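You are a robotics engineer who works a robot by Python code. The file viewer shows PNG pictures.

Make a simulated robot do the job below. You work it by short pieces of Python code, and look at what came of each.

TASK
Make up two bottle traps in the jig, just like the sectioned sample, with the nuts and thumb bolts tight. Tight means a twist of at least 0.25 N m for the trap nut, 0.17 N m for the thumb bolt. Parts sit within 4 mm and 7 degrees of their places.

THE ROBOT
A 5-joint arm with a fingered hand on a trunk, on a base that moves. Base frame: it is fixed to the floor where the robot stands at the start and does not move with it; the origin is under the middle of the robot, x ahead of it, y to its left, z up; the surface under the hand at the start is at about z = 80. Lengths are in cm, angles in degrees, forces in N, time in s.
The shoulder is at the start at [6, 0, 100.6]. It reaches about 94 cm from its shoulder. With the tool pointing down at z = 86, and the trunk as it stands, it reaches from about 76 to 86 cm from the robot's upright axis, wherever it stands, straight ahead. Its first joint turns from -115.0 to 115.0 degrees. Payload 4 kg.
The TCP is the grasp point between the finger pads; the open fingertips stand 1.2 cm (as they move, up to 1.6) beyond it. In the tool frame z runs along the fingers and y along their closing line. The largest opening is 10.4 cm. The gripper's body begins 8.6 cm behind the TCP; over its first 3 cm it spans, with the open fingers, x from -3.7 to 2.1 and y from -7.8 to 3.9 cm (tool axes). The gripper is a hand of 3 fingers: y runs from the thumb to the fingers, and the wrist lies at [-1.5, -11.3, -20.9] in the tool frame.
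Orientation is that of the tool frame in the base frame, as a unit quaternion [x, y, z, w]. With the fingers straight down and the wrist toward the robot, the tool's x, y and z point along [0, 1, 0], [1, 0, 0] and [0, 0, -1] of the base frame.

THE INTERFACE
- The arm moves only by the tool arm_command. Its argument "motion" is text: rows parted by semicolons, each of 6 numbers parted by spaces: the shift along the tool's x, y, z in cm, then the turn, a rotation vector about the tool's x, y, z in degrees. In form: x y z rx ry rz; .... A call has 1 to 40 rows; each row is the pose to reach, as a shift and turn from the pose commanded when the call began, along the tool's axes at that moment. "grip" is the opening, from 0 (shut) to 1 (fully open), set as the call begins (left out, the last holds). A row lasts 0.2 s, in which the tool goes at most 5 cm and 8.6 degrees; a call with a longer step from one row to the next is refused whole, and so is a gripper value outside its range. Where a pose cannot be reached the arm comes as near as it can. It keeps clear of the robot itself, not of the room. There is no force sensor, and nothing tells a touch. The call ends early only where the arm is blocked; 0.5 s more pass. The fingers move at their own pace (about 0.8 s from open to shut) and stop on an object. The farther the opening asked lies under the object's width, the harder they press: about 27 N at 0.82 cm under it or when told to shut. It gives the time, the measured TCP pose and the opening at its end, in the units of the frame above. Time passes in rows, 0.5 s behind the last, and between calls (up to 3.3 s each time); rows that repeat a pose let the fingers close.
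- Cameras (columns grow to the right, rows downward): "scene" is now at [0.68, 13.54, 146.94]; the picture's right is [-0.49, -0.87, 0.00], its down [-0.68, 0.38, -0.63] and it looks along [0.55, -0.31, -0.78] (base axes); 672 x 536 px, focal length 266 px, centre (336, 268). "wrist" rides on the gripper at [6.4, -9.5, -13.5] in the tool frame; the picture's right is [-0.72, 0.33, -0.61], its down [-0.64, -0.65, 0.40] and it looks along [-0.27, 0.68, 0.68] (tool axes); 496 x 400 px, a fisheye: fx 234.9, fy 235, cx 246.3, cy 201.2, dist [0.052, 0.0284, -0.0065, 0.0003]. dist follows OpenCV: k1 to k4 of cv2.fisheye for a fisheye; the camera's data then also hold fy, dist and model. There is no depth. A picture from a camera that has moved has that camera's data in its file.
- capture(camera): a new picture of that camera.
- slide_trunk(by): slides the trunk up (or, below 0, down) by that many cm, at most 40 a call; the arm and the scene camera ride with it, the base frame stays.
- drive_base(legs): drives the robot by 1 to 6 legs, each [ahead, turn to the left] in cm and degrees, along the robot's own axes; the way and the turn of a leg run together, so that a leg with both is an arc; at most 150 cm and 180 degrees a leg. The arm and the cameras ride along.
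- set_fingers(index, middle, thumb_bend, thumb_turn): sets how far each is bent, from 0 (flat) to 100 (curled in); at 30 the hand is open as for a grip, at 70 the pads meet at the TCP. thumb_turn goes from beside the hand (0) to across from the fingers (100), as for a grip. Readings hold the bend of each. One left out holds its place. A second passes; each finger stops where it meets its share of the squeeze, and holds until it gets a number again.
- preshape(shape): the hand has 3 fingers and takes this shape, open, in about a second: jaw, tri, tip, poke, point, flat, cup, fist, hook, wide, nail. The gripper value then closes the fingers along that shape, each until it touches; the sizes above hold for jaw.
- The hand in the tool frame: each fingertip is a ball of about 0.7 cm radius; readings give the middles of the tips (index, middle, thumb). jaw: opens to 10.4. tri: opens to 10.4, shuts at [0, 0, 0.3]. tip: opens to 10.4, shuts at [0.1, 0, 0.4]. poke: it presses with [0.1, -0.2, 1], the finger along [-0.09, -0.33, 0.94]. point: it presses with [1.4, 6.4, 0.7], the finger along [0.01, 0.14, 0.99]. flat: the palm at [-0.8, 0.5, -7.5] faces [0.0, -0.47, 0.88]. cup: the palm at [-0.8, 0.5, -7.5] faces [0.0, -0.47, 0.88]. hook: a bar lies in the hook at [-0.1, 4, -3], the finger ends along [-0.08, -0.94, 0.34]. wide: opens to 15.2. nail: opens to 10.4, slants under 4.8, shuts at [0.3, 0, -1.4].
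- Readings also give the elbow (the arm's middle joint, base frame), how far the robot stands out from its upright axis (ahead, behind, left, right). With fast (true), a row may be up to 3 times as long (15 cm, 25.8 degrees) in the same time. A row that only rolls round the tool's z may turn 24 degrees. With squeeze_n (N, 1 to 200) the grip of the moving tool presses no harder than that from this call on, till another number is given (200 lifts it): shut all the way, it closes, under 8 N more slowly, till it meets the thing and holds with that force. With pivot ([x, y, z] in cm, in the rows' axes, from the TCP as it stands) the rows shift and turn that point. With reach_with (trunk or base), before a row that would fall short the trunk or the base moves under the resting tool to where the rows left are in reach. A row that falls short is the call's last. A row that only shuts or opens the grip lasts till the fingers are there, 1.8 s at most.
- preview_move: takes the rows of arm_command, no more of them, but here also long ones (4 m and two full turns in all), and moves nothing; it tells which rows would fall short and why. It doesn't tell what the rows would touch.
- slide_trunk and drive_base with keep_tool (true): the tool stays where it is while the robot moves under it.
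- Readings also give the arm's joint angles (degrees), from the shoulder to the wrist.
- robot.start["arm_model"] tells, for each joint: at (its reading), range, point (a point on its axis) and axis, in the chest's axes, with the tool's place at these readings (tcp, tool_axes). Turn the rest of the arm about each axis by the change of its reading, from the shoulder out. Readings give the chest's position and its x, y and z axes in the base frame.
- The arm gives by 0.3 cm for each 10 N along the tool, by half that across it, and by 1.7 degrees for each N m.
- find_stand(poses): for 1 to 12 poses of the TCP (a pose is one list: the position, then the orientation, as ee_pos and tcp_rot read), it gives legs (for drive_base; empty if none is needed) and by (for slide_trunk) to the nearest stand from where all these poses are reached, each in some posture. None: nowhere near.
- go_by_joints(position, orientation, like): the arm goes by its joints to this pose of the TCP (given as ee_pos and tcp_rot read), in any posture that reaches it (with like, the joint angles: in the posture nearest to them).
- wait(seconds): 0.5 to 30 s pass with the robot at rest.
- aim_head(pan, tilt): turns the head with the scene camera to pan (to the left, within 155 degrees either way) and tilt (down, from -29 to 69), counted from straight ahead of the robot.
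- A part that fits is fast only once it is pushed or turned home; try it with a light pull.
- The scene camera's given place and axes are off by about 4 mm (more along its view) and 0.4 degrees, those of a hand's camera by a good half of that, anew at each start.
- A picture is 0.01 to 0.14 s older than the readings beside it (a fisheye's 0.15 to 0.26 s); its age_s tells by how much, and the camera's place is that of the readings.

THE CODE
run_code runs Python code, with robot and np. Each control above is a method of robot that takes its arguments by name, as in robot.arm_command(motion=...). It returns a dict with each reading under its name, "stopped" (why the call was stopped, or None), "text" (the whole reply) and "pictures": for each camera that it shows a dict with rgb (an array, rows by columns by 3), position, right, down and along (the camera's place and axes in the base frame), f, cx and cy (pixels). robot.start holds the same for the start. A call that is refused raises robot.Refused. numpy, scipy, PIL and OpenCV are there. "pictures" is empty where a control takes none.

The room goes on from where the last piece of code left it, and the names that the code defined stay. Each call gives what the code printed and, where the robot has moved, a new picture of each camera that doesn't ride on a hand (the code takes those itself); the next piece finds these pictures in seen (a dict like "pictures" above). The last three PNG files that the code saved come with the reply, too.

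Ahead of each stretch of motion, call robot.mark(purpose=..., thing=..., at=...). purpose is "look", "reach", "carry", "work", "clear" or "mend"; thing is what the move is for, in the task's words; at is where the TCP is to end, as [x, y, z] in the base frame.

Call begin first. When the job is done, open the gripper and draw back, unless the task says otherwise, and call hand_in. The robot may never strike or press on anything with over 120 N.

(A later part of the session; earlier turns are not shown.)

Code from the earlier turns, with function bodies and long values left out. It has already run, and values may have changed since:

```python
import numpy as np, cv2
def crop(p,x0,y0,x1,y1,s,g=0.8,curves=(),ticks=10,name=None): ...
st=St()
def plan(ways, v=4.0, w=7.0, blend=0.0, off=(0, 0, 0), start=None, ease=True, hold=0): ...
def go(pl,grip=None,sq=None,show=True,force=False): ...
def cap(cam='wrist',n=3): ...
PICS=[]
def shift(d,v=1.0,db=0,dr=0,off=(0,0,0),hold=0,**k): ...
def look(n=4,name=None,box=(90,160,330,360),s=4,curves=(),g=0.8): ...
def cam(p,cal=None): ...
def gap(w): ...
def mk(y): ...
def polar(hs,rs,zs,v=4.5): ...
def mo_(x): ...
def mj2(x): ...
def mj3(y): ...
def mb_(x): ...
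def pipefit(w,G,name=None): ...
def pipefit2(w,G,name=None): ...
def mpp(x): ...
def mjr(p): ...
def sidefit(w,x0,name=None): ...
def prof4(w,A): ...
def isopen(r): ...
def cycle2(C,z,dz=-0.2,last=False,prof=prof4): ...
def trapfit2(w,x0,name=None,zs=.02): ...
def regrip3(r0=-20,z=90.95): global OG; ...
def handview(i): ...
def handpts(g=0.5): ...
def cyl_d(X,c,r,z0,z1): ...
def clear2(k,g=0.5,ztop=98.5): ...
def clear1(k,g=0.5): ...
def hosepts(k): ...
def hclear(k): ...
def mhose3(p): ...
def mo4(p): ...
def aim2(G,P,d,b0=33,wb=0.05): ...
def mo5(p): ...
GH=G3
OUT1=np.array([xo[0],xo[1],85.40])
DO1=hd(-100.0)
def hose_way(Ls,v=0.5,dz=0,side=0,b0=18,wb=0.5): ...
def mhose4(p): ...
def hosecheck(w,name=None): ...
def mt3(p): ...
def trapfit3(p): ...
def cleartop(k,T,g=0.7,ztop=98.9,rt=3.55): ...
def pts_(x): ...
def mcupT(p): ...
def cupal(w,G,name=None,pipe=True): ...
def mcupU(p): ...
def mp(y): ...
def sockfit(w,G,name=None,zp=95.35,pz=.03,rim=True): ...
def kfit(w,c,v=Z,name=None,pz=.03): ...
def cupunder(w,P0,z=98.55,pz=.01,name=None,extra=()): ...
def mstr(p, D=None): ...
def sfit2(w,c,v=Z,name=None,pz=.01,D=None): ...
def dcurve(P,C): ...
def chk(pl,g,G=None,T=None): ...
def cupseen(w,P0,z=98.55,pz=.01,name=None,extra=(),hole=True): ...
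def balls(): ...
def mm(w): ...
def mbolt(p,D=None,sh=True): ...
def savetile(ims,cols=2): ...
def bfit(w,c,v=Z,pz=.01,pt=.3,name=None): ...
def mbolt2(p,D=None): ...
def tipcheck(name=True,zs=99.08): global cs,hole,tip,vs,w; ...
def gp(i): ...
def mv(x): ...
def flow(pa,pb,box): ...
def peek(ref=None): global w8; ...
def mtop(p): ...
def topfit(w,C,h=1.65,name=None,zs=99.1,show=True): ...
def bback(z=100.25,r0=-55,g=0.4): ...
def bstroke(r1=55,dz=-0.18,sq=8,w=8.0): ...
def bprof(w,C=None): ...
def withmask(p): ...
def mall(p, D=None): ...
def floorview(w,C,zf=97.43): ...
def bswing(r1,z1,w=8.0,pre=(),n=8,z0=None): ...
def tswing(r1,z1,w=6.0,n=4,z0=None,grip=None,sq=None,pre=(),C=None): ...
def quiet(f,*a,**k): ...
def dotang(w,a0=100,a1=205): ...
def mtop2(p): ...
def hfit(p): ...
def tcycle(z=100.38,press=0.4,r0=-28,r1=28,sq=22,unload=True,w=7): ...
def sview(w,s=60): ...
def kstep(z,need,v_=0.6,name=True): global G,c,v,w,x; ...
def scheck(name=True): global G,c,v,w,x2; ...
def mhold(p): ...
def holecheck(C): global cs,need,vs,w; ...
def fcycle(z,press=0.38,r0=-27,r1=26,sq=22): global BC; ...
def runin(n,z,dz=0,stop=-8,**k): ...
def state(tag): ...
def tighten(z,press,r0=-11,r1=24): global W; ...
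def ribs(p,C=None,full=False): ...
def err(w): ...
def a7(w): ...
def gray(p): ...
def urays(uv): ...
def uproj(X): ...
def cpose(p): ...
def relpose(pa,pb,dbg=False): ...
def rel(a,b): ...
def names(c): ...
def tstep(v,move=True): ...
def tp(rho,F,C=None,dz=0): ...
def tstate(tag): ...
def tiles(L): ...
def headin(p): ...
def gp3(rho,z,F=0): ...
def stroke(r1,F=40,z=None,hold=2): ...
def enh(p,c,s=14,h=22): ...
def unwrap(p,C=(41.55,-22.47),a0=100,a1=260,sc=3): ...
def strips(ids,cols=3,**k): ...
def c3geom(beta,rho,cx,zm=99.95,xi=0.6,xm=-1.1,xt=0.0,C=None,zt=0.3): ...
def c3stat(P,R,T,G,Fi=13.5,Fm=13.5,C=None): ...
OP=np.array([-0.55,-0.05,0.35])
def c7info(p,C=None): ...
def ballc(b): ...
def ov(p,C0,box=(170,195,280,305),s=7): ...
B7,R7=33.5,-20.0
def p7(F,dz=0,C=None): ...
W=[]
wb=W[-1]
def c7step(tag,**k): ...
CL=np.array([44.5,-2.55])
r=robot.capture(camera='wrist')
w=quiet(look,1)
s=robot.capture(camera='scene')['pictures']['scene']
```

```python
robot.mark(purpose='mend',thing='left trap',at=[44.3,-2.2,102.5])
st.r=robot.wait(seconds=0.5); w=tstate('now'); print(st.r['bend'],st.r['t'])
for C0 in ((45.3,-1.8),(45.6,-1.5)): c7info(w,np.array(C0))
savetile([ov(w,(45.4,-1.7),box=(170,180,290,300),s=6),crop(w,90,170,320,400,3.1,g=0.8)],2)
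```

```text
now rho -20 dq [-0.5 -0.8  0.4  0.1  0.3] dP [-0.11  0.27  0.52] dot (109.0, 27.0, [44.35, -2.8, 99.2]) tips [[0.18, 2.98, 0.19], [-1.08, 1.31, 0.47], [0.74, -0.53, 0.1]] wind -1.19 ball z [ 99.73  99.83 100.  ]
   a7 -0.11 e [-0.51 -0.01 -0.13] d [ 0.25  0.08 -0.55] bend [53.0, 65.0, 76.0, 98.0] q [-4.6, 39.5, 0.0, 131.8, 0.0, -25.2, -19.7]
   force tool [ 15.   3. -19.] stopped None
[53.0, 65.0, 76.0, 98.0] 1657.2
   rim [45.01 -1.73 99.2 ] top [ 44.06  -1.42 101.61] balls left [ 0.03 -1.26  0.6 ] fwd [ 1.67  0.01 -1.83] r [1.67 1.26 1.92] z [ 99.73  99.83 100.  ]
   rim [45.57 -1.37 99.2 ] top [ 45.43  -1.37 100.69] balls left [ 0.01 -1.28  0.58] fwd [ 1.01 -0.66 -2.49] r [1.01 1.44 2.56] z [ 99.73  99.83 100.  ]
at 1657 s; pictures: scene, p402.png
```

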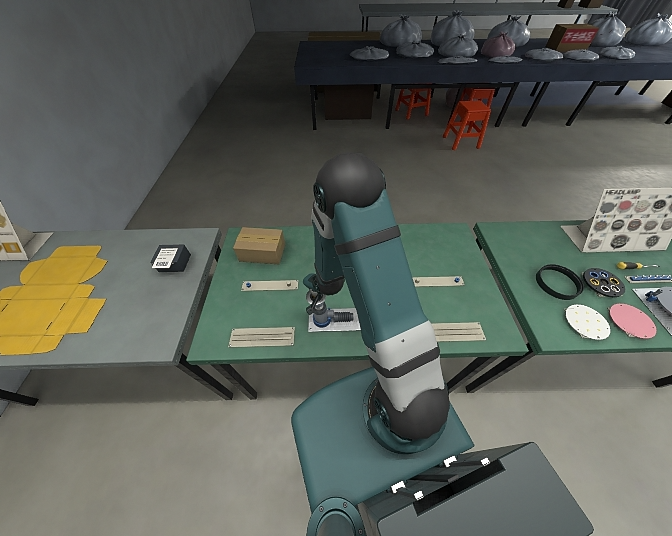

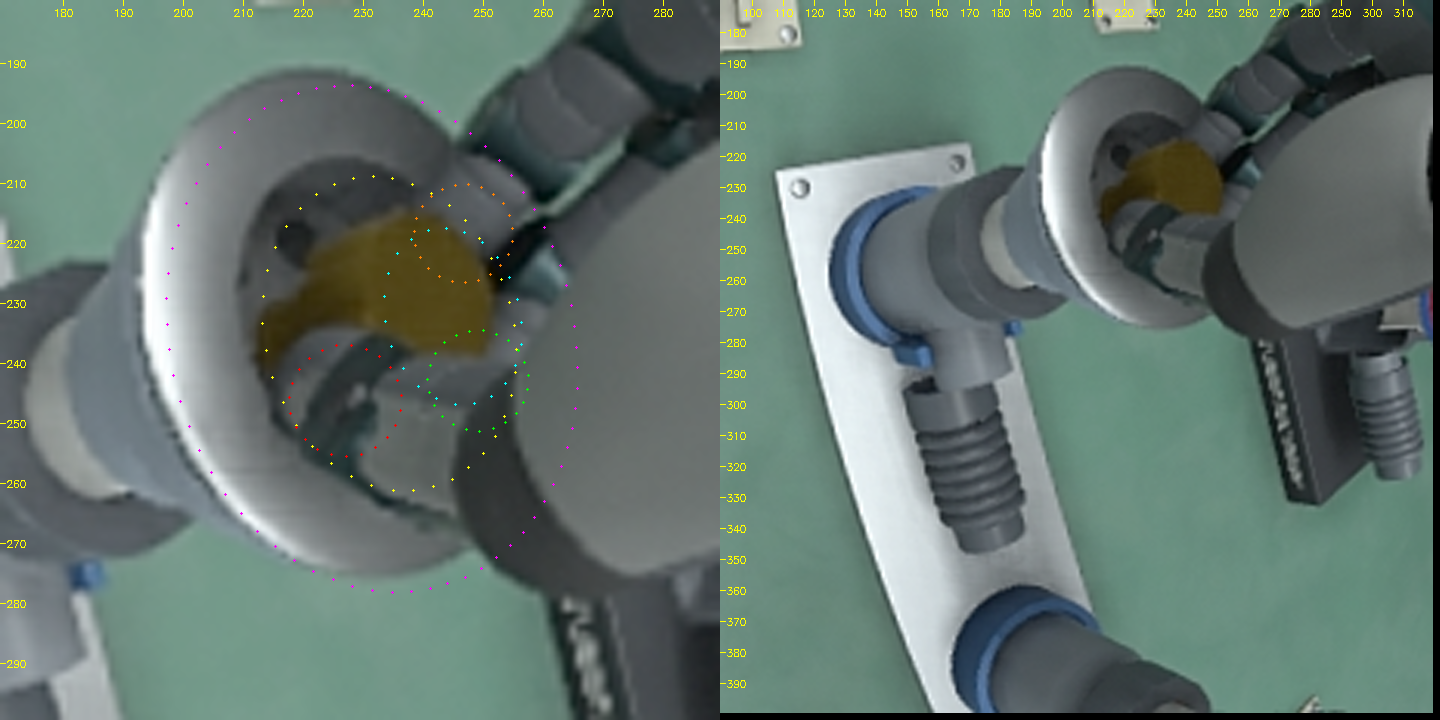

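```python
go(shift((-0.45,-0.75,0.6),v=0.3,hold=1),show=False); W=[]; w=tstate('back')
c=st.P+st.R@OP
go(plan([(*(c+[0,0,0.7]),B7,R7,0.22),(*(c+[0.3,0.3,2.2]),B7,R7,0.6)],off=OP,w=4,v=1,hold=1),grip=0.55,show=False); w=tstate('up'); c7info(w,np.array([44.45,-2.75]))
savetile([crop(p,90,170,320,400,3,g=0.8) for p in W],2)
```

```text
back rho -20 dq [-0.2 -0.  -0.  -0.1  0.5] dP [-0.07  0.21  0.19] dot (156.0, 18.9, [44.4, -2.3, 99.2]) tips [[0.53, 2.98, 0.49], [-0.92, 1.4, 0.42], [0.77, -0.45, 0.18]] wind -0.97 ball z [ 99.55 100.02 100.1 ]
   a7 0.31 e [-0.14  0.21  0.23] d [ 0.16  0.09 -0.11] bend [52.0, 64.0, 72.0, 98.0] q [-3.5, 38.8, 0.0, 132.9, 0.0, -25.4, -19.5]
   force tool [11.  4. -6.] stopped None
up rho -20 dq [-0.   0.2 -0.1 -0.   0. ] dP [-0.04  0.03 -0.16] dot (156.0, 20.7, [44.63, -2.74, 99.2]) tips [[0.98, 3.56, 0.39], [-0.89, 3.63, 0.3], [0.0, -3.71, 0.27]] wind 0.04 ball z [101.52 101.95 102.47]
   a7 -0.09 e [ 0.08 -0.04 -0.09] d [ 0.06 -0.    0.1 ] bend [48.0, 48.0, 47.0, 100.0] q [-3.6, 35.1, 0.0, 133.3, 0.0, -21.8, -20.0]
   force tool [ 4. -0.  4.] stopped None
   rim [44.63 -2.74 99.2 ] top [ 44.44  -2.76 100.6 ] balls left [ 0.82 -1.   -0.12] fwd [ 2.55  2.66 -4.66] r [2.68 2.85 4.66] z [101.52 101.95 102.47]
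at 1667 s; pictures: scene, p403.png
```

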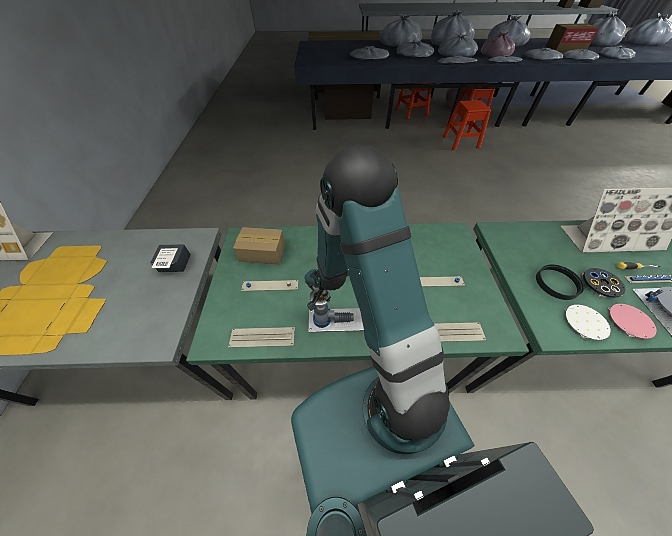

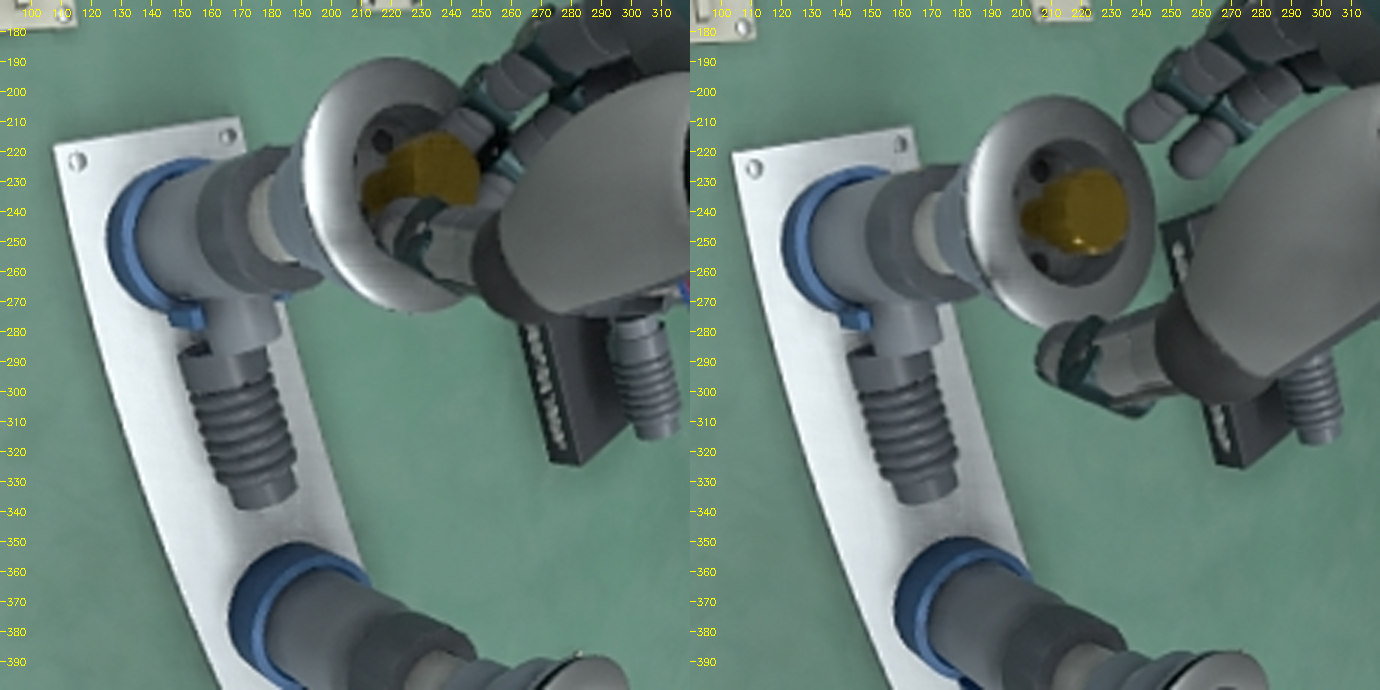

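```python
for i in list(range(117,133))+list(range(255,272)):
    p=PICS[i]; P,R=p['cmd'][0],p['cmd'][1]
    print(i,p['r']['t'],'cmd',np.round(P,2),'ee',p['r']['ee_pos'],'y',R[:,1].round(2),'z',R[:,2].round(2),'w',p['r']['gripper_width'],p['r']['shape'],np.round(p['base'],1),'wrist' if p.get('model') else 'scene')
import types
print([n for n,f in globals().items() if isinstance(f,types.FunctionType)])
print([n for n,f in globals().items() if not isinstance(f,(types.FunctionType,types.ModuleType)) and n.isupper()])
```

```text
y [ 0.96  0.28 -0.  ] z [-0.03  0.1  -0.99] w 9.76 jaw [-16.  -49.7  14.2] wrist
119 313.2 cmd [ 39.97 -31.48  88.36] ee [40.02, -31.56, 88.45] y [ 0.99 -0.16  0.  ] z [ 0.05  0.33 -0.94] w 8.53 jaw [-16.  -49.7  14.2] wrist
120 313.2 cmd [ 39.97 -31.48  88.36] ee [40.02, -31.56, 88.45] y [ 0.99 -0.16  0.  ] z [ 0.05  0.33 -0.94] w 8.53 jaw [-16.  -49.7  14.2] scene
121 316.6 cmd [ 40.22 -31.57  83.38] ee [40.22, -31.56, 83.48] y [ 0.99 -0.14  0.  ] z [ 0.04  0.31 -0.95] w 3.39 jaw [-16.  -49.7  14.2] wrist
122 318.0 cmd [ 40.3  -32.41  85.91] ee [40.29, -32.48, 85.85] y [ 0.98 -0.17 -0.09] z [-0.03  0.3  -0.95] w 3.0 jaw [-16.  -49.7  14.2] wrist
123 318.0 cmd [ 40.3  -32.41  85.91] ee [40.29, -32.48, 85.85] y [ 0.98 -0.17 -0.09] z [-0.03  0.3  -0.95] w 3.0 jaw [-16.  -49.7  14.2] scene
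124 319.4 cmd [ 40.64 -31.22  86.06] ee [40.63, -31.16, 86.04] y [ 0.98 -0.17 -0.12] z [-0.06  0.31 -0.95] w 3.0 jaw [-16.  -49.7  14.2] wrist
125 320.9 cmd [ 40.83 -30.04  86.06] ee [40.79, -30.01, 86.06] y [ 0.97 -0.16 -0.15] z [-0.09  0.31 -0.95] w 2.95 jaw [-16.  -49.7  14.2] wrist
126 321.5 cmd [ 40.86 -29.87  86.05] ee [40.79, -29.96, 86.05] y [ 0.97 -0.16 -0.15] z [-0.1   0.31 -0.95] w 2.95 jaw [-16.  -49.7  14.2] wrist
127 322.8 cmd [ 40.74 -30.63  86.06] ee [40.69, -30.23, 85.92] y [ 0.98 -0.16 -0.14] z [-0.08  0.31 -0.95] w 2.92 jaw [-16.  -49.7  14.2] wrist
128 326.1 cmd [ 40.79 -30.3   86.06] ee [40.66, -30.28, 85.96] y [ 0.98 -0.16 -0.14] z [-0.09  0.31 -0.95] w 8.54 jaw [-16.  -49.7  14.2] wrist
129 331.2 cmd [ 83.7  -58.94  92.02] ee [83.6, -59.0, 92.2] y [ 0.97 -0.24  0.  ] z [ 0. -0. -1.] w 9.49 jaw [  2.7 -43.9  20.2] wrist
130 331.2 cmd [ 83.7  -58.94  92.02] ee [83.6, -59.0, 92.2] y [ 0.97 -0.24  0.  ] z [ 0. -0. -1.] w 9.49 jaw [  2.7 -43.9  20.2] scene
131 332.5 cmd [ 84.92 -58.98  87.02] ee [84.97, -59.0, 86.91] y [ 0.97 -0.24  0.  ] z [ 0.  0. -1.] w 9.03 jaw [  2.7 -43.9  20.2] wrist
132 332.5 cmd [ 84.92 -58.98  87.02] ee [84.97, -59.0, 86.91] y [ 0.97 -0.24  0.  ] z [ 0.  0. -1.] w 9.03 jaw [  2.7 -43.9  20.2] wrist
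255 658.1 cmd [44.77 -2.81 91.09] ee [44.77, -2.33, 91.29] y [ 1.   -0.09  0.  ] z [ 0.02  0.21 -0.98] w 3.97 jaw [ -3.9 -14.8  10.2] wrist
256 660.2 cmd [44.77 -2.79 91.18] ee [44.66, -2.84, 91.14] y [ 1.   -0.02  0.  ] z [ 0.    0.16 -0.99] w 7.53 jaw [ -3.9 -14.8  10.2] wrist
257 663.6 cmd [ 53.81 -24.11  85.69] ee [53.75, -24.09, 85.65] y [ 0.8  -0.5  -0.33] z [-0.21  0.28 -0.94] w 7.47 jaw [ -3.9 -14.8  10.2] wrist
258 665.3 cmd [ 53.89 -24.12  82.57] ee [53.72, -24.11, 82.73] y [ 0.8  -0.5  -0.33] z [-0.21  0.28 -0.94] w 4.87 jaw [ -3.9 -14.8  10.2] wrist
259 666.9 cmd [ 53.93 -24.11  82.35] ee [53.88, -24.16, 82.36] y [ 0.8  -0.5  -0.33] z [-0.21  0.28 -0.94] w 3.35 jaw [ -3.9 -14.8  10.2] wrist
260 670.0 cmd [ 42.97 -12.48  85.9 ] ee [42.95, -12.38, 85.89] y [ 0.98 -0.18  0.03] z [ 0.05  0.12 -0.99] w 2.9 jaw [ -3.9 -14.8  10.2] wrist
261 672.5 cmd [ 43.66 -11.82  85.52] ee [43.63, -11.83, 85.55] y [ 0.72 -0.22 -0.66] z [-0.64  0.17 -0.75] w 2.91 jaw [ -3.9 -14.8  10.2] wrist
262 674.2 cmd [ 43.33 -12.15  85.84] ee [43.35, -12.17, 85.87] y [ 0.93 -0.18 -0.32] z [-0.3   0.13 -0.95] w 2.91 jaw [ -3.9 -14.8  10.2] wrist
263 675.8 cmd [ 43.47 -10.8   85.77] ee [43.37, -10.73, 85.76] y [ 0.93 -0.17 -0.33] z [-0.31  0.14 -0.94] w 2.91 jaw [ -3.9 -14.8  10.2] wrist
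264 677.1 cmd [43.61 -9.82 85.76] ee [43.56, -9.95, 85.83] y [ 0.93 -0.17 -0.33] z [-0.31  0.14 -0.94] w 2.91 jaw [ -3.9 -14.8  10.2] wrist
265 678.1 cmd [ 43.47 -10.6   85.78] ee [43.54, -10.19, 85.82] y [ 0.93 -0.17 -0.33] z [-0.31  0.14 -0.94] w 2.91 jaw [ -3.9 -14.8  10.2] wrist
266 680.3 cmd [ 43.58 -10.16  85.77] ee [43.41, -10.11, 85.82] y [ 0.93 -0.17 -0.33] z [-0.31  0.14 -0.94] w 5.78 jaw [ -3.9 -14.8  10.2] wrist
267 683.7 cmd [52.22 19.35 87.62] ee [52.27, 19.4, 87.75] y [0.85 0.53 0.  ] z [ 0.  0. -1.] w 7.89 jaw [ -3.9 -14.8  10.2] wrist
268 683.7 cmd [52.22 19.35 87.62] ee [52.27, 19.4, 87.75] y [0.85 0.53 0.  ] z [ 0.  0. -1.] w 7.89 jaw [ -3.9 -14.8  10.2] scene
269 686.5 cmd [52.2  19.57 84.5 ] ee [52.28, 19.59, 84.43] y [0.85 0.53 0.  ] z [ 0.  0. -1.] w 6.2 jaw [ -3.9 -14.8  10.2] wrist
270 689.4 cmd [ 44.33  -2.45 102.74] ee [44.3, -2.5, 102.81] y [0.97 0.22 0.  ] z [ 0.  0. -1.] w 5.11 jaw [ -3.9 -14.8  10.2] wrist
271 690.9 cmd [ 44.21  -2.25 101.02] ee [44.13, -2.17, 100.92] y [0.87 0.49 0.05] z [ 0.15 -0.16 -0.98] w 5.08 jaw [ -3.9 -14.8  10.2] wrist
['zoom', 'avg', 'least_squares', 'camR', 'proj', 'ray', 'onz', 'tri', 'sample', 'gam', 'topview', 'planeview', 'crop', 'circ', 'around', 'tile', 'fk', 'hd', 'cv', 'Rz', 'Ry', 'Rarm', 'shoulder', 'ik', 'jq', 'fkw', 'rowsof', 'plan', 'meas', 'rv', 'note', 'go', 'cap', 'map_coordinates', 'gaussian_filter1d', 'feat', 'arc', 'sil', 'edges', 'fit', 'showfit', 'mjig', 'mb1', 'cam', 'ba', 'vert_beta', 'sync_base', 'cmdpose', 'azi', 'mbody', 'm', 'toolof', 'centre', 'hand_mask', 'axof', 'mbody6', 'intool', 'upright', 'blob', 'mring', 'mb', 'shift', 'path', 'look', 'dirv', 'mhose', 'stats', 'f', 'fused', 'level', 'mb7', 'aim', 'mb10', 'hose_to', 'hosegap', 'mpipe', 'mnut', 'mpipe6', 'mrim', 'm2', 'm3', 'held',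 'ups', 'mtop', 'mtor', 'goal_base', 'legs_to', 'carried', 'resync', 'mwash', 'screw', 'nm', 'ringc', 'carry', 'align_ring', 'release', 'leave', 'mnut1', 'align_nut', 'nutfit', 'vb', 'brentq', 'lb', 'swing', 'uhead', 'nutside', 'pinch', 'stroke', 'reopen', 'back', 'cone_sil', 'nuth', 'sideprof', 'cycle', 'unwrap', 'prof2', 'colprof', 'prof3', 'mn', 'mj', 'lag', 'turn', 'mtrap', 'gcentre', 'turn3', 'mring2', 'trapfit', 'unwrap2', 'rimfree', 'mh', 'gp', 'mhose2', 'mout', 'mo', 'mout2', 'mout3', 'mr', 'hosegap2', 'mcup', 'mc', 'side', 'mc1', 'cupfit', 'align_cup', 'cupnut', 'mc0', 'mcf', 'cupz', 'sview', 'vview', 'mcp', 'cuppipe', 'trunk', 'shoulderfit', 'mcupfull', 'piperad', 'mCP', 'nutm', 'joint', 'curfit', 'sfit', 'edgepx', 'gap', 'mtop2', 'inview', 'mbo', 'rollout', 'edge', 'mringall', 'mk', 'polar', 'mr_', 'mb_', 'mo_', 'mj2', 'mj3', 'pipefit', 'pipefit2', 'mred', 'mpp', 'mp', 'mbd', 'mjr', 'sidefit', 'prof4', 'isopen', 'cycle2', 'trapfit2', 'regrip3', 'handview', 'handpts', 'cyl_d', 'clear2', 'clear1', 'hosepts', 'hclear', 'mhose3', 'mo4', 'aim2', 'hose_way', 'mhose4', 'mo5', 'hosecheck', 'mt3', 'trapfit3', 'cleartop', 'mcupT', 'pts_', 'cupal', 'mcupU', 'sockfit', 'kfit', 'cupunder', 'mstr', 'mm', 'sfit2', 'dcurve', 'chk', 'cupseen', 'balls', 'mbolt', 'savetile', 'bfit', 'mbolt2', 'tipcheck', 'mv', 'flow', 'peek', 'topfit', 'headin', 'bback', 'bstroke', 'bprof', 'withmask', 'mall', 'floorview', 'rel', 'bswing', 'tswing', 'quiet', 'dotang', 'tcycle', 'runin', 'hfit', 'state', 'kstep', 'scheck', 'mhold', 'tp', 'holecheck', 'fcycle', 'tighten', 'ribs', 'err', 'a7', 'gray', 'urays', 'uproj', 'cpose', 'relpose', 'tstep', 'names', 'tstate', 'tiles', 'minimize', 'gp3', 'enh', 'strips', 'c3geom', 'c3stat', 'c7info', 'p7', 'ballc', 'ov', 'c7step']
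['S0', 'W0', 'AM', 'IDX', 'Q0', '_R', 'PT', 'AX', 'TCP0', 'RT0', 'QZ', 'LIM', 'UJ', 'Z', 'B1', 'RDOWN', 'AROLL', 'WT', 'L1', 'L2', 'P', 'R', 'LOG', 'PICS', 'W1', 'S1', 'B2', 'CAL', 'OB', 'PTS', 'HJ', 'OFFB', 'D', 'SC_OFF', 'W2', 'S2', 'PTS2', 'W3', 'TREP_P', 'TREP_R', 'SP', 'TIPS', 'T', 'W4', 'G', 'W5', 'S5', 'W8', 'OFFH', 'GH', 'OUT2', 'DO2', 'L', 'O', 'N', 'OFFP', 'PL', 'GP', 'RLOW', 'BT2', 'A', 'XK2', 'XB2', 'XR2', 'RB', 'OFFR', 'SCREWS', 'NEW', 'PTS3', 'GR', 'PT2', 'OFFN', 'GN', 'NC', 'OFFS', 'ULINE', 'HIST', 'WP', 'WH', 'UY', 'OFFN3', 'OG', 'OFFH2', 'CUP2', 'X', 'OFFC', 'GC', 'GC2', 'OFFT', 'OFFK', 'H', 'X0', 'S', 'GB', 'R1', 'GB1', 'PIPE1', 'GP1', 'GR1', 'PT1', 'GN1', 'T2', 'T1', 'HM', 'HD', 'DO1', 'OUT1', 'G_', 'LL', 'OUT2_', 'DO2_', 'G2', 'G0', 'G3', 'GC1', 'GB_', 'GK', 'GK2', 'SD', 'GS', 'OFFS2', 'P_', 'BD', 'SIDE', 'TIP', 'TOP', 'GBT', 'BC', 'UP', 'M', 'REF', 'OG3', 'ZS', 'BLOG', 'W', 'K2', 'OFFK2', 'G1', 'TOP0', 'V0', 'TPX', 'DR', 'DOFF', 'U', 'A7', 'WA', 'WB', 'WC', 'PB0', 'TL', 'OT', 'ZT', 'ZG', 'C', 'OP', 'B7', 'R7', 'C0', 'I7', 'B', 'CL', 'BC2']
at 1667 s; pictures: none, as the robot has not moved
```

```python
import inspect
import dis, io
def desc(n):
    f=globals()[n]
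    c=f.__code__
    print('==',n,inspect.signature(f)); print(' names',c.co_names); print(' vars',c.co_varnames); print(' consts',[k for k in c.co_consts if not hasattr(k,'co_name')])
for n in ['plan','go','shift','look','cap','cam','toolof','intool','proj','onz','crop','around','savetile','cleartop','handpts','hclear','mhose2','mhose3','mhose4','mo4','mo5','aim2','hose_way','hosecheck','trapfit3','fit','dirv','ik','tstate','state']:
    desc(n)
print(vars(st))
```

```text
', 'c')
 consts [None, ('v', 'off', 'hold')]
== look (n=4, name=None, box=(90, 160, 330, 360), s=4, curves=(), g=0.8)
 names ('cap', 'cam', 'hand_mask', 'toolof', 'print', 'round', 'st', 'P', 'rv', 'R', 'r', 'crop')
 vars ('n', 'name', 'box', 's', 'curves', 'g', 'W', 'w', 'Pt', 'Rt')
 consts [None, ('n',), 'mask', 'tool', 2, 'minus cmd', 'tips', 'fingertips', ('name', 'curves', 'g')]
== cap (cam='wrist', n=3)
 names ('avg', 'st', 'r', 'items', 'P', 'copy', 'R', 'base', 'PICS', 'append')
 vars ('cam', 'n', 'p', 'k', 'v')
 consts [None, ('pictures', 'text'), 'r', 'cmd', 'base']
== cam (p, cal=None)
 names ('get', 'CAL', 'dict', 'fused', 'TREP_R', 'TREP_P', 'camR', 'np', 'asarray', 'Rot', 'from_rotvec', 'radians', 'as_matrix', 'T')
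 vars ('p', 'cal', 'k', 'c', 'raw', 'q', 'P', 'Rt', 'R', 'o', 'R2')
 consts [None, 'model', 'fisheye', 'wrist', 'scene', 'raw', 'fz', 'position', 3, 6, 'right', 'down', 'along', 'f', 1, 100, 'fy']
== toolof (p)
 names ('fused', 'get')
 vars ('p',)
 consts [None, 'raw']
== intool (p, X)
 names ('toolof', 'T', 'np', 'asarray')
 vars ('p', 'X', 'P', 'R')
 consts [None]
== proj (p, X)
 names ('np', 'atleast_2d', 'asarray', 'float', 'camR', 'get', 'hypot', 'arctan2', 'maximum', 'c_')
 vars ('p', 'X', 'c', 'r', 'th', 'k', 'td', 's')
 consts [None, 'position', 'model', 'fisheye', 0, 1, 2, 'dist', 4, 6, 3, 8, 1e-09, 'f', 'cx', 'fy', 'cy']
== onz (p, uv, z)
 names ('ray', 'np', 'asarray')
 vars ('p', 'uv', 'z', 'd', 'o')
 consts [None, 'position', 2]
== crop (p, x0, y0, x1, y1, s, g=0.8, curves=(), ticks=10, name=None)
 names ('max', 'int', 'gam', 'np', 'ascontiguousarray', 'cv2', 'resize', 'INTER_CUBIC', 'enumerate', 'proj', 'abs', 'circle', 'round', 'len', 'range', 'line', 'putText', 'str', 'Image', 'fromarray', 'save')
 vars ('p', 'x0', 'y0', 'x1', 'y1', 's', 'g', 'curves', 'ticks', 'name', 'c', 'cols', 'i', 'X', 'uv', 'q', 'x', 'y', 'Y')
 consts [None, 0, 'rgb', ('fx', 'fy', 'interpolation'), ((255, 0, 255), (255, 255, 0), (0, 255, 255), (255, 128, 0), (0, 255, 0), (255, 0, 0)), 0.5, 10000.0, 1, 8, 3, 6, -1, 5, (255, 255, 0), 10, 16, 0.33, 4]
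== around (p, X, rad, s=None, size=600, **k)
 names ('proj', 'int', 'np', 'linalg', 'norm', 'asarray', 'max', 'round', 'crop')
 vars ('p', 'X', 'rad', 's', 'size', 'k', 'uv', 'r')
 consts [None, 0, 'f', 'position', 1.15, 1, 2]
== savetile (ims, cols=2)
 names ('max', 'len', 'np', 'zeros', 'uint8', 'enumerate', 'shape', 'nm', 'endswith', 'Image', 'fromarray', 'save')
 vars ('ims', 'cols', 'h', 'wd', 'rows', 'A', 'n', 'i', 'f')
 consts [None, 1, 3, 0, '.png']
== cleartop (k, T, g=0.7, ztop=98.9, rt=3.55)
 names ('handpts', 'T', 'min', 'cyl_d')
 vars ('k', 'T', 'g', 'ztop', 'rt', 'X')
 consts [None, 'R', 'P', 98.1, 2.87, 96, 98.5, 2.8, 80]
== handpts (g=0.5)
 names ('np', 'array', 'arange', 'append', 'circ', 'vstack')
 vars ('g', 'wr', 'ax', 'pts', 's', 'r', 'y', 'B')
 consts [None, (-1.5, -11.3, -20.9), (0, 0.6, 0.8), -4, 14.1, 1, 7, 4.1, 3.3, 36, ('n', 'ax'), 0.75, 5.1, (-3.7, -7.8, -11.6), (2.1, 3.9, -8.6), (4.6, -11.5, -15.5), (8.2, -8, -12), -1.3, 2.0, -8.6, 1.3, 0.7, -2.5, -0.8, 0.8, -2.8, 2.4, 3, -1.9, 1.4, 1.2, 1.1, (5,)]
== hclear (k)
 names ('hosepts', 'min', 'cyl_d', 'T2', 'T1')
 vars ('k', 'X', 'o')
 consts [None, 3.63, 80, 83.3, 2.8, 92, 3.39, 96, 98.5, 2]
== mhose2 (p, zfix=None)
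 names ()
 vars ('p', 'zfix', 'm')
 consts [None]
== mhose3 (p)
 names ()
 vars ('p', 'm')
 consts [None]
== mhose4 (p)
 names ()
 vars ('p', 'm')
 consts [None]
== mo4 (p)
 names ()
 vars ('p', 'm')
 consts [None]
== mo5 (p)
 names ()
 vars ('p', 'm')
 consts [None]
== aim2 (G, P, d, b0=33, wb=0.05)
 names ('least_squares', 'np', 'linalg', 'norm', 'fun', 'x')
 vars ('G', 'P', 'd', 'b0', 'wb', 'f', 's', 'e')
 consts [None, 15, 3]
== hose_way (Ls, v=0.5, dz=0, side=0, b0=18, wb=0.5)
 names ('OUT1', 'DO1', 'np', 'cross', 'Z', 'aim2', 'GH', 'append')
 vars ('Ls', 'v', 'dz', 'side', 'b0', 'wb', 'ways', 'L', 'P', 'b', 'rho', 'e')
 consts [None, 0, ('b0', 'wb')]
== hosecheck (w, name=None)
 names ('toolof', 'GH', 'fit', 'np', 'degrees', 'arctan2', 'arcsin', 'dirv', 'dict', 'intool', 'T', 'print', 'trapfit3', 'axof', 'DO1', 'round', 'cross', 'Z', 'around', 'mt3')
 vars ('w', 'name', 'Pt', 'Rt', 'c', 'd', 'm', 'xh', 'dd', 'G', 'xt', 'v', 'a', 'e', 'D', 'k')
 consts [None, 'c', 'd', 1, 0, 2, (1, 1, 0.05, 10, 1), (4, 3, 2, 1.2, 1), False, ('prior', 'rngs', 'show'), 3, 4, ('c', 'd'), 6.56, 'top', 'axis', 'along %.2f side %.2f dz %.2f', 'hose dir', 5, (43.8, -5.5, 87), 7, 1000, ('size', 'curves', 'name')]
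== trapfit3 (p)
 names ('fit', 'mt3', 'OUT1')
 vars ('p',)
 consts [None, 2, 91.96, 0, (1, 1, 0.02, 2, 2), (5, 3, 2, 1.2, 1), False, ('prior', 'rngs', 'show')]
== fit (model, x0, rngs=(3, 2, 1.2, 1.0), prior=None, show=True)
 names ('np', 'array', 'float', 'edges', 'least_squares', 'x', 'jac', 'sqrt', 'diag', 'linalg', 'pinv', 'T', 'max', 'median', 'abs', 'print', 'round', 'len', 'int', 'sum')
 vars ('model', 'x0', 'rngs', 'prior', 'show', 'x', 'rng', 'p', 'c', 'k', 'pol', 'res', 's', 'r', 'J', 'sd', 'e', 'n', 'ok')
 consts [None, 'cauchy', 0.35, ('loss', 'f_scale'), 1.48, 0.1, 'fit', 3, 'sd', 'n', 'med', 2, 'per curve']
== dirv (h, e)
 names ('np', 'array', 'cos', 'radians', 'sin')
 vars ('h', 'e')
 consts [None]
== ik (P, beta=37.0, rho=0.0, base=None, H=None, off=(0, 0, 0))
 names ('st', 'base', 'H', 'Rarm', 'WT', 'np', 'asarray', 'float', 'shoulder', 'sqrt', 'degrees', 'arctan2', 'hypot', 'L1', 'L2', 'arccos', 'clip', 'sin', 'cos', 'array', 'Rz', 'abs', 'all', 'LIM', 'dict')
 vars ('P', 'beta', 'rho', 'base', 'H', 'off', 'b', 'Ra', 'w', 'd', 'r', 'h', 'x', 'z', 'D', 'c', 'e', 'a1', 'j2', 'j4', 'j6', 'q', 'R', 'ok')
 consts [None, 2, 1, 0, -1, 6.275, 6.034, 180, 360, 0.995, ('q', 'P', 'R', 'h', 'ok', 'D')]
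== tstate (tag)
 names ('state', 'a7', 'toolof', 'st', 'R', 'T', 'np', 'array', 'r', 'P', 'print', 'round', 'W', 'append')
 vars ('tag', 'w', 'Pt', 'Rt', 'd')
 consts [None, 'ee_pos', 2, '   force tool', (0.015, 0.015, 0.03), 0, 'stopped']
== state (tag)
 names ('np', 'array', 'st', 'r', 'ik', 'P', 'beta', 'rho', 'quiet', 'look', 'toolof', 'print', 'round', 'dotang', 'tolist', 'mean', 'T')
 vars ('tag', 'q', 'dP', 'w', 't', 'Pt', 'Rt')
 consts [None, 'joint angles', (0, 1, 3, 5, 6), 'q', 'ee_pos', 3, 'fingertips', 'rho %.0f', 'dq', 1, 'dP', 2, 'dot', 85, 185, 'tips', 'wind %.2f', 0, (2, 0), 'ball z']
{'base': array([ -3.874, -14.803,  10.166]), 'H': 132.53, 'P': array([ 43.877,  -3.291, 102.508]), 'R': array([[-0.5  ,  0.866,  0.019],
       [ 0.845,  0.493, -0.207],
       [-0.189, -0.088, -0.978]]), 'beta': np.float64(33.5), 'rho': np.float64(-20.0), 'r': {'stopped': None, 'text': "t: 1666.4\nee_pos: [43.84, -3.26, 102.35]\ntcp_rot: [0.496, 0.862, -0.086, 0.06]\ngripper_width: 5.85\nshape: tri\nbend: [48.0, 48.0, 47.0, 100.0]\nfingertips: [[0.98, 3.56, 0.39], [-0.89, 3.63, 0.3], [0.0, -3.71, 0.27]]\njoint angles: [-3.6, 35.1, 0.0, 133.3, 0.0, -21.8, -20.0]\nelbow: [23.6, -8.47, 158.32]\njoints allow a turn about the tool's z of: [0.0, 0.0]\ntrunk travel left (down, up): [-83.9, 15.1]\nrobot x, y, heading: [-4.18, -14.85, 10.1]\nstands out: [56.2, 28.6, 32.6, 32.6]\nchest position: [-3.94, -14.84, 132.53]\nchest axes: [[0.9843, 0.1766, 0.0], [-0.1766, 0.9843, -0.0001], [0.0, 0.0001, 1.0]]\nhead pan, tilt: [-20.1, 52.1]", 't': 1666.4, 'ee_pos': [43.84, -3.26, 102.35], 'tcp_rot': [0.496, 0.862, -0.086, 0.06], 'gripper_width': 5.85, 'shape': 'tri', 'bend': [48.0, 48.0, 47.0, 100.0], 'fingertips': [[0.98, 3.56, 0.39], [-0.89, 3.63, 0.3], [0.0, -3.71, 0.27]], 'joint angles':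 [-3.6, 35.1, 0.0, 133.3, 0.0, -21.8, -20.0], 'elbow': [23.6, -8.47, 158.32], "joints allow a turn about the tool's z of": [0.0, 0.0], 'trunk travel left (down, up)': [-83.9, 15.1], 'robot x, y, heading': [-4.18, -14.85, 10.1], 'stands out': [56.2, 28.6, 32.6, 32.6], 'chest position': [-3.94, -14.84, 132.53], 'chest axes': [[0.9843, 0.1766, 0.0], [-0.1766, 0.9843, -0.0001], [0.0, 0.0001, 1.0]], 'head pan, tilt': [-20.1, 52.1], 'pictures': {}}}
at 1667 s; pictures: none, as the robot has not moved
```

```python
from PIL import Image
w=cap('wrist',3); s=cap('scene',3)
print(type(w), w.keys() if isinstance(w,dict) else '')
Image.fromarray(np.clip(w['rgb'],0,255).astype(np.uint8)).resize((992,800),Image.LANCZOS).save('w.png')
Image.fromarray(np.clip(s['rgb'],0,255).astype(np.uint8)).resize((1344,1072),Image.LANCZOS).save('s.png')
print(len(PICS))
```

```text
<class 'dict'> dict_keys(['position', 'right', 'down', 'along', 'f', 'cx', 'cy', 'fy', 'dist', 'model', 'age_s', 'rgb', 'r', 'cmd', 'base'])
624
at 1667 s; pictures: w.png, s.png
```

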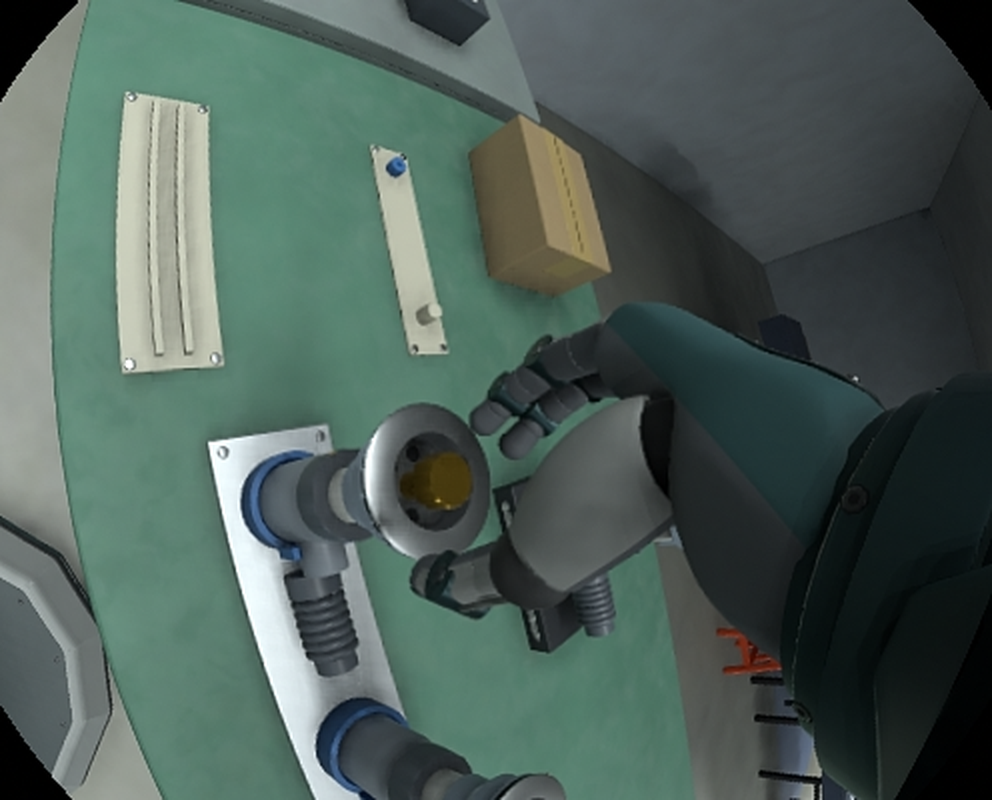

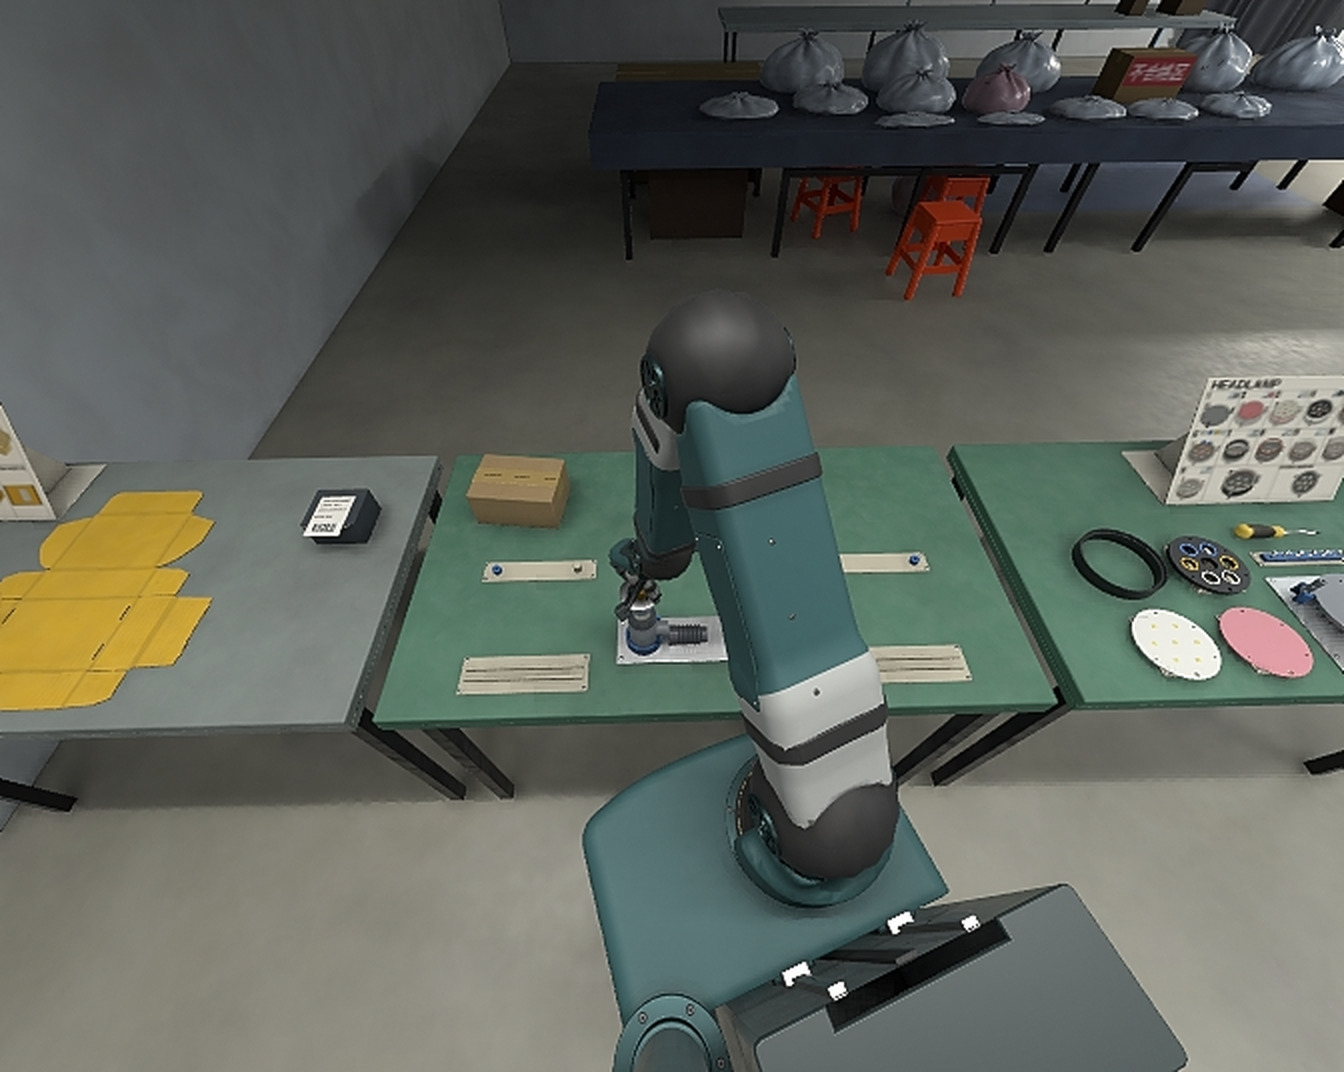

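```python
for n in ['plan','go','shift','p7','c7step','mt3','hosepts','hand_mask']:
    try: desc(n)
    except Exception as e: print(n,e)
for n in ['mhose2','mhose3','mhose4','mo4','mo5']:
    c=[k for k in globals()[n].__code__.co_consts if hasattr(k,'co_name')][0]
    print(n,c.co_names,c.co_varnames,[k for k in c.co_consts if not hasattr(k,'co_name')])
wc=cam(w); sc=cam(s)
crop(wc,110,230,230,370,7,name='w.png')
crop(sc,295,280,375,340,12,name='s.png')
print(GH,OUT1,DO1)
```

```text
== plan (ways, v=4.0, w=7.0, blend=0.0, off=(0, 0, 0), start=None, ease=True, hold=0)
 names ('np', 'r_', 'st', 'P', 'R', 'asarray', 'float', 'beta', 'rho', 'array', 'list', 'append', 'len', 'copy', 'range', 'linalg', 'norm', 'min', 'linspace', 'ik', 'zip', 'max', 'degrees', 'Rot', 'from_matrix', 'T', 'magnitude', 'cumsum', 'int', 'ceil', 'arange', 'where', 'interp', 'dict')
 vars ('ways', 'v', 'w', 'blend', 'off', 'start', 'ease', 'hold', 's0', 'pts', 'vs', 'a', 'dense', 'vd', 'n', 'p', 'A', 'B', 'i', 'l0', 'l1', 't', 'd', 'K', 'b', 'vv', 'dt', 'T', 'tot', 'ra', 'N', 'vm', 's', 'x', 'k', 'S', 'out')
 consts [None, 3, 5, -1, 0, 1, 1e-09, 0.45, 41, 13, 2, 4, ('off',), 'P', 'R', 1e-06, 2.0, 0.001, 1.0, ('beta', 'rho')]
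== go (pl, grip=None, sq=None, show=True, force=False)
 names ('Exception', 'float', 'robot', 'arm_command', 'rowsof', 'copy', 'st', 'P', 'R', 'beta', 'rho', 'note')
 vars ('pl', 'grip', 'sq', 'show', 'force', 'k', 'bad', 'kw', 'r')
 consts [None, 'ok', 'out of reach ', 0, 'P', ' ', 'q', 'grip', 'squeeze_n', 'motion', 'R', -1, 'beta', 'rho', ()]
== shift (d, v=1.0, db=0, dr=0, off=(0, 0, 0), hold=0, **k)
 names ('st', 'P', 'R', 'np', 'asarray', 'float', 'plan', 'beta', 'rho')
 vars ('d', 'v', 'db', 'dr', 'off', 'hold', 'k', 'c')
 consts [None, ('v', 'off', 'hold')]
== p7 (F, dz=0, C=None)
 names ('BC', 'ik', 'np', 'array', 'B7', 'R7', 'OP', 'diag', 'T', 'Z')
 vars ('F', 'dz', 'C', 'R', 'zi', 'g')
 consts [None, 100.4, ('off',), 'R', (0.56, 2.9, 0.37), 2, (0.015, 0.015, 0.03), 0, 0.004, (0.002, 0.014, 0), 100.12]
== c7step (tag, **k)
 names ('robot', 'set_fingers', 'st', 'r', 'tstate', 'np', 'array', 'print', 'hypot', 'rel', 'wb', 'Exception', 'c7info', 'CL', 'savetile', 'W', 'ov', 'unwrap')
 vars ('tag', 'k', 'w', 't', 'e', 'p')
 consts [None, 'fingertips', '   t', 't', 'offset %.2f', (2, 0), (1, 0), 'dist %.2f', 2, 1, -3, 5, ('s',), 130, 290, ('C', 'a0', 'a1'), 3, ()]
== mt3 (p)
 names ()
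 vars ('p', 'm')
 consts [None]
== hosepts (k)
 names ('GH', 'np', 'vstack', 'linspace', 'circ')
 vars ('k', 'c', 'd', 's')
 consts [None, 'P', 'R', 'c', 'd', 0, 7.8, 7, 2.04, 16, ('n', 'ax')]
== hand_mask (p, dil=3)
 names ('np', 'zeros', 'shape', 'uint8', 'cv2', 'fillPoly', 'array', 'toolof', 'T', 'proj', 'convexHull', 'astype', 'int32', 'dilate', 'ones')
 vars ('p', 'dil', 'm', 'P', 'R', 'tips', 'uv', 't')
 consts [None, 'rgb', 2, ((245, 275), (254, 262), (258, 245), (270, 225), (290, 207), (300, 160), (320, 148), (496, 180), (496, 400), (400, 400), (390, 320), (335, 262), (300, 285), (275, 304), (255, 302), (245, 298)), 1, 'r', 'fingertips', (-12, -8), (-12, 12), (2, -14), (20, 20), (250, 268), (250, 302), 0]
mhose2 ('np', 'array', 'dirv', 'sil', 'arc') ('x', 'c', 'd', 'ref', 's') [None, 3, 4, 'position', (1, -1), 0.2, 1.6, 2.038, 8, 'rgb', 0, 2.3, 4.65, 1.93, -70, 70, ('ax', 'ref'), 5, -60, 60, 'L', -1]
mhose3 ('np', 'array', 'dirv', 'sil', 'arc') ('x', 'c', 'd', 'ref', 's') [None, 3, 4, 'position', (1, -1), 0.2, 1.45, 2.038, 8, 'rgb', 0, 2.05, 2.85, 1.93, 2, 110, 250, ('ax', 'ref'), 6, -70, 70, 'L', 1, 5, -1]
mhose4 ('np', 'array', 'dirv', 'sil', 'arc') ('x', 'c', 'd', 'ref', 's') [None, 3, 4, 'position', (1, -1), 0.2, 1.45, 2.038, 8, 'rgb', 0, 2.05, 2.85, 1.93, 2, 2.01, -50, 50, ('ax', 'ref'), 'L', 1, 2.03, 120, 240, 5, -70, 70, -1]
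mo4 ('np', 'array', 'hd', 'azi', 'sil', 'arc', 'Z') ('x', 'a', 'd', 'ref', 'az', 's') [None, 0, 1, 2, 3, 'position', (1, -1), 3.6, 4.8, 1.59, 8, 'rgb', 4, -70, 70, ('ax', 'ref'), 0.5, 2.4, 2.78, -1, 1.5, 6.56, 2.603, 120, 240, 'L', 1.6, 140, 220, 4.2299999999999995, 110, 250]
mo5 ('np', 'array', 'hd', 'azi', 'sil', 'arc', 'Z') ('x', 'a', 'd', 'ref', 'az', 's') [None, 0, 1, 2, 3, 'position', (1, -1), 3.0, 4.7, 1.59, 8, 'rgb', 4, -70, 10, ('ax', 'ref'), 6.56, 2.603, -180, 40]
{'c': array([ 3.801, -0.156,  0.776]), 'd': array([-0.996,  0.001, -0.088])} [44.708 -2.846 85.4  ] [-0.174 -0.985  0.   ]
at 1667 s; pictures: w.png, s.png
```

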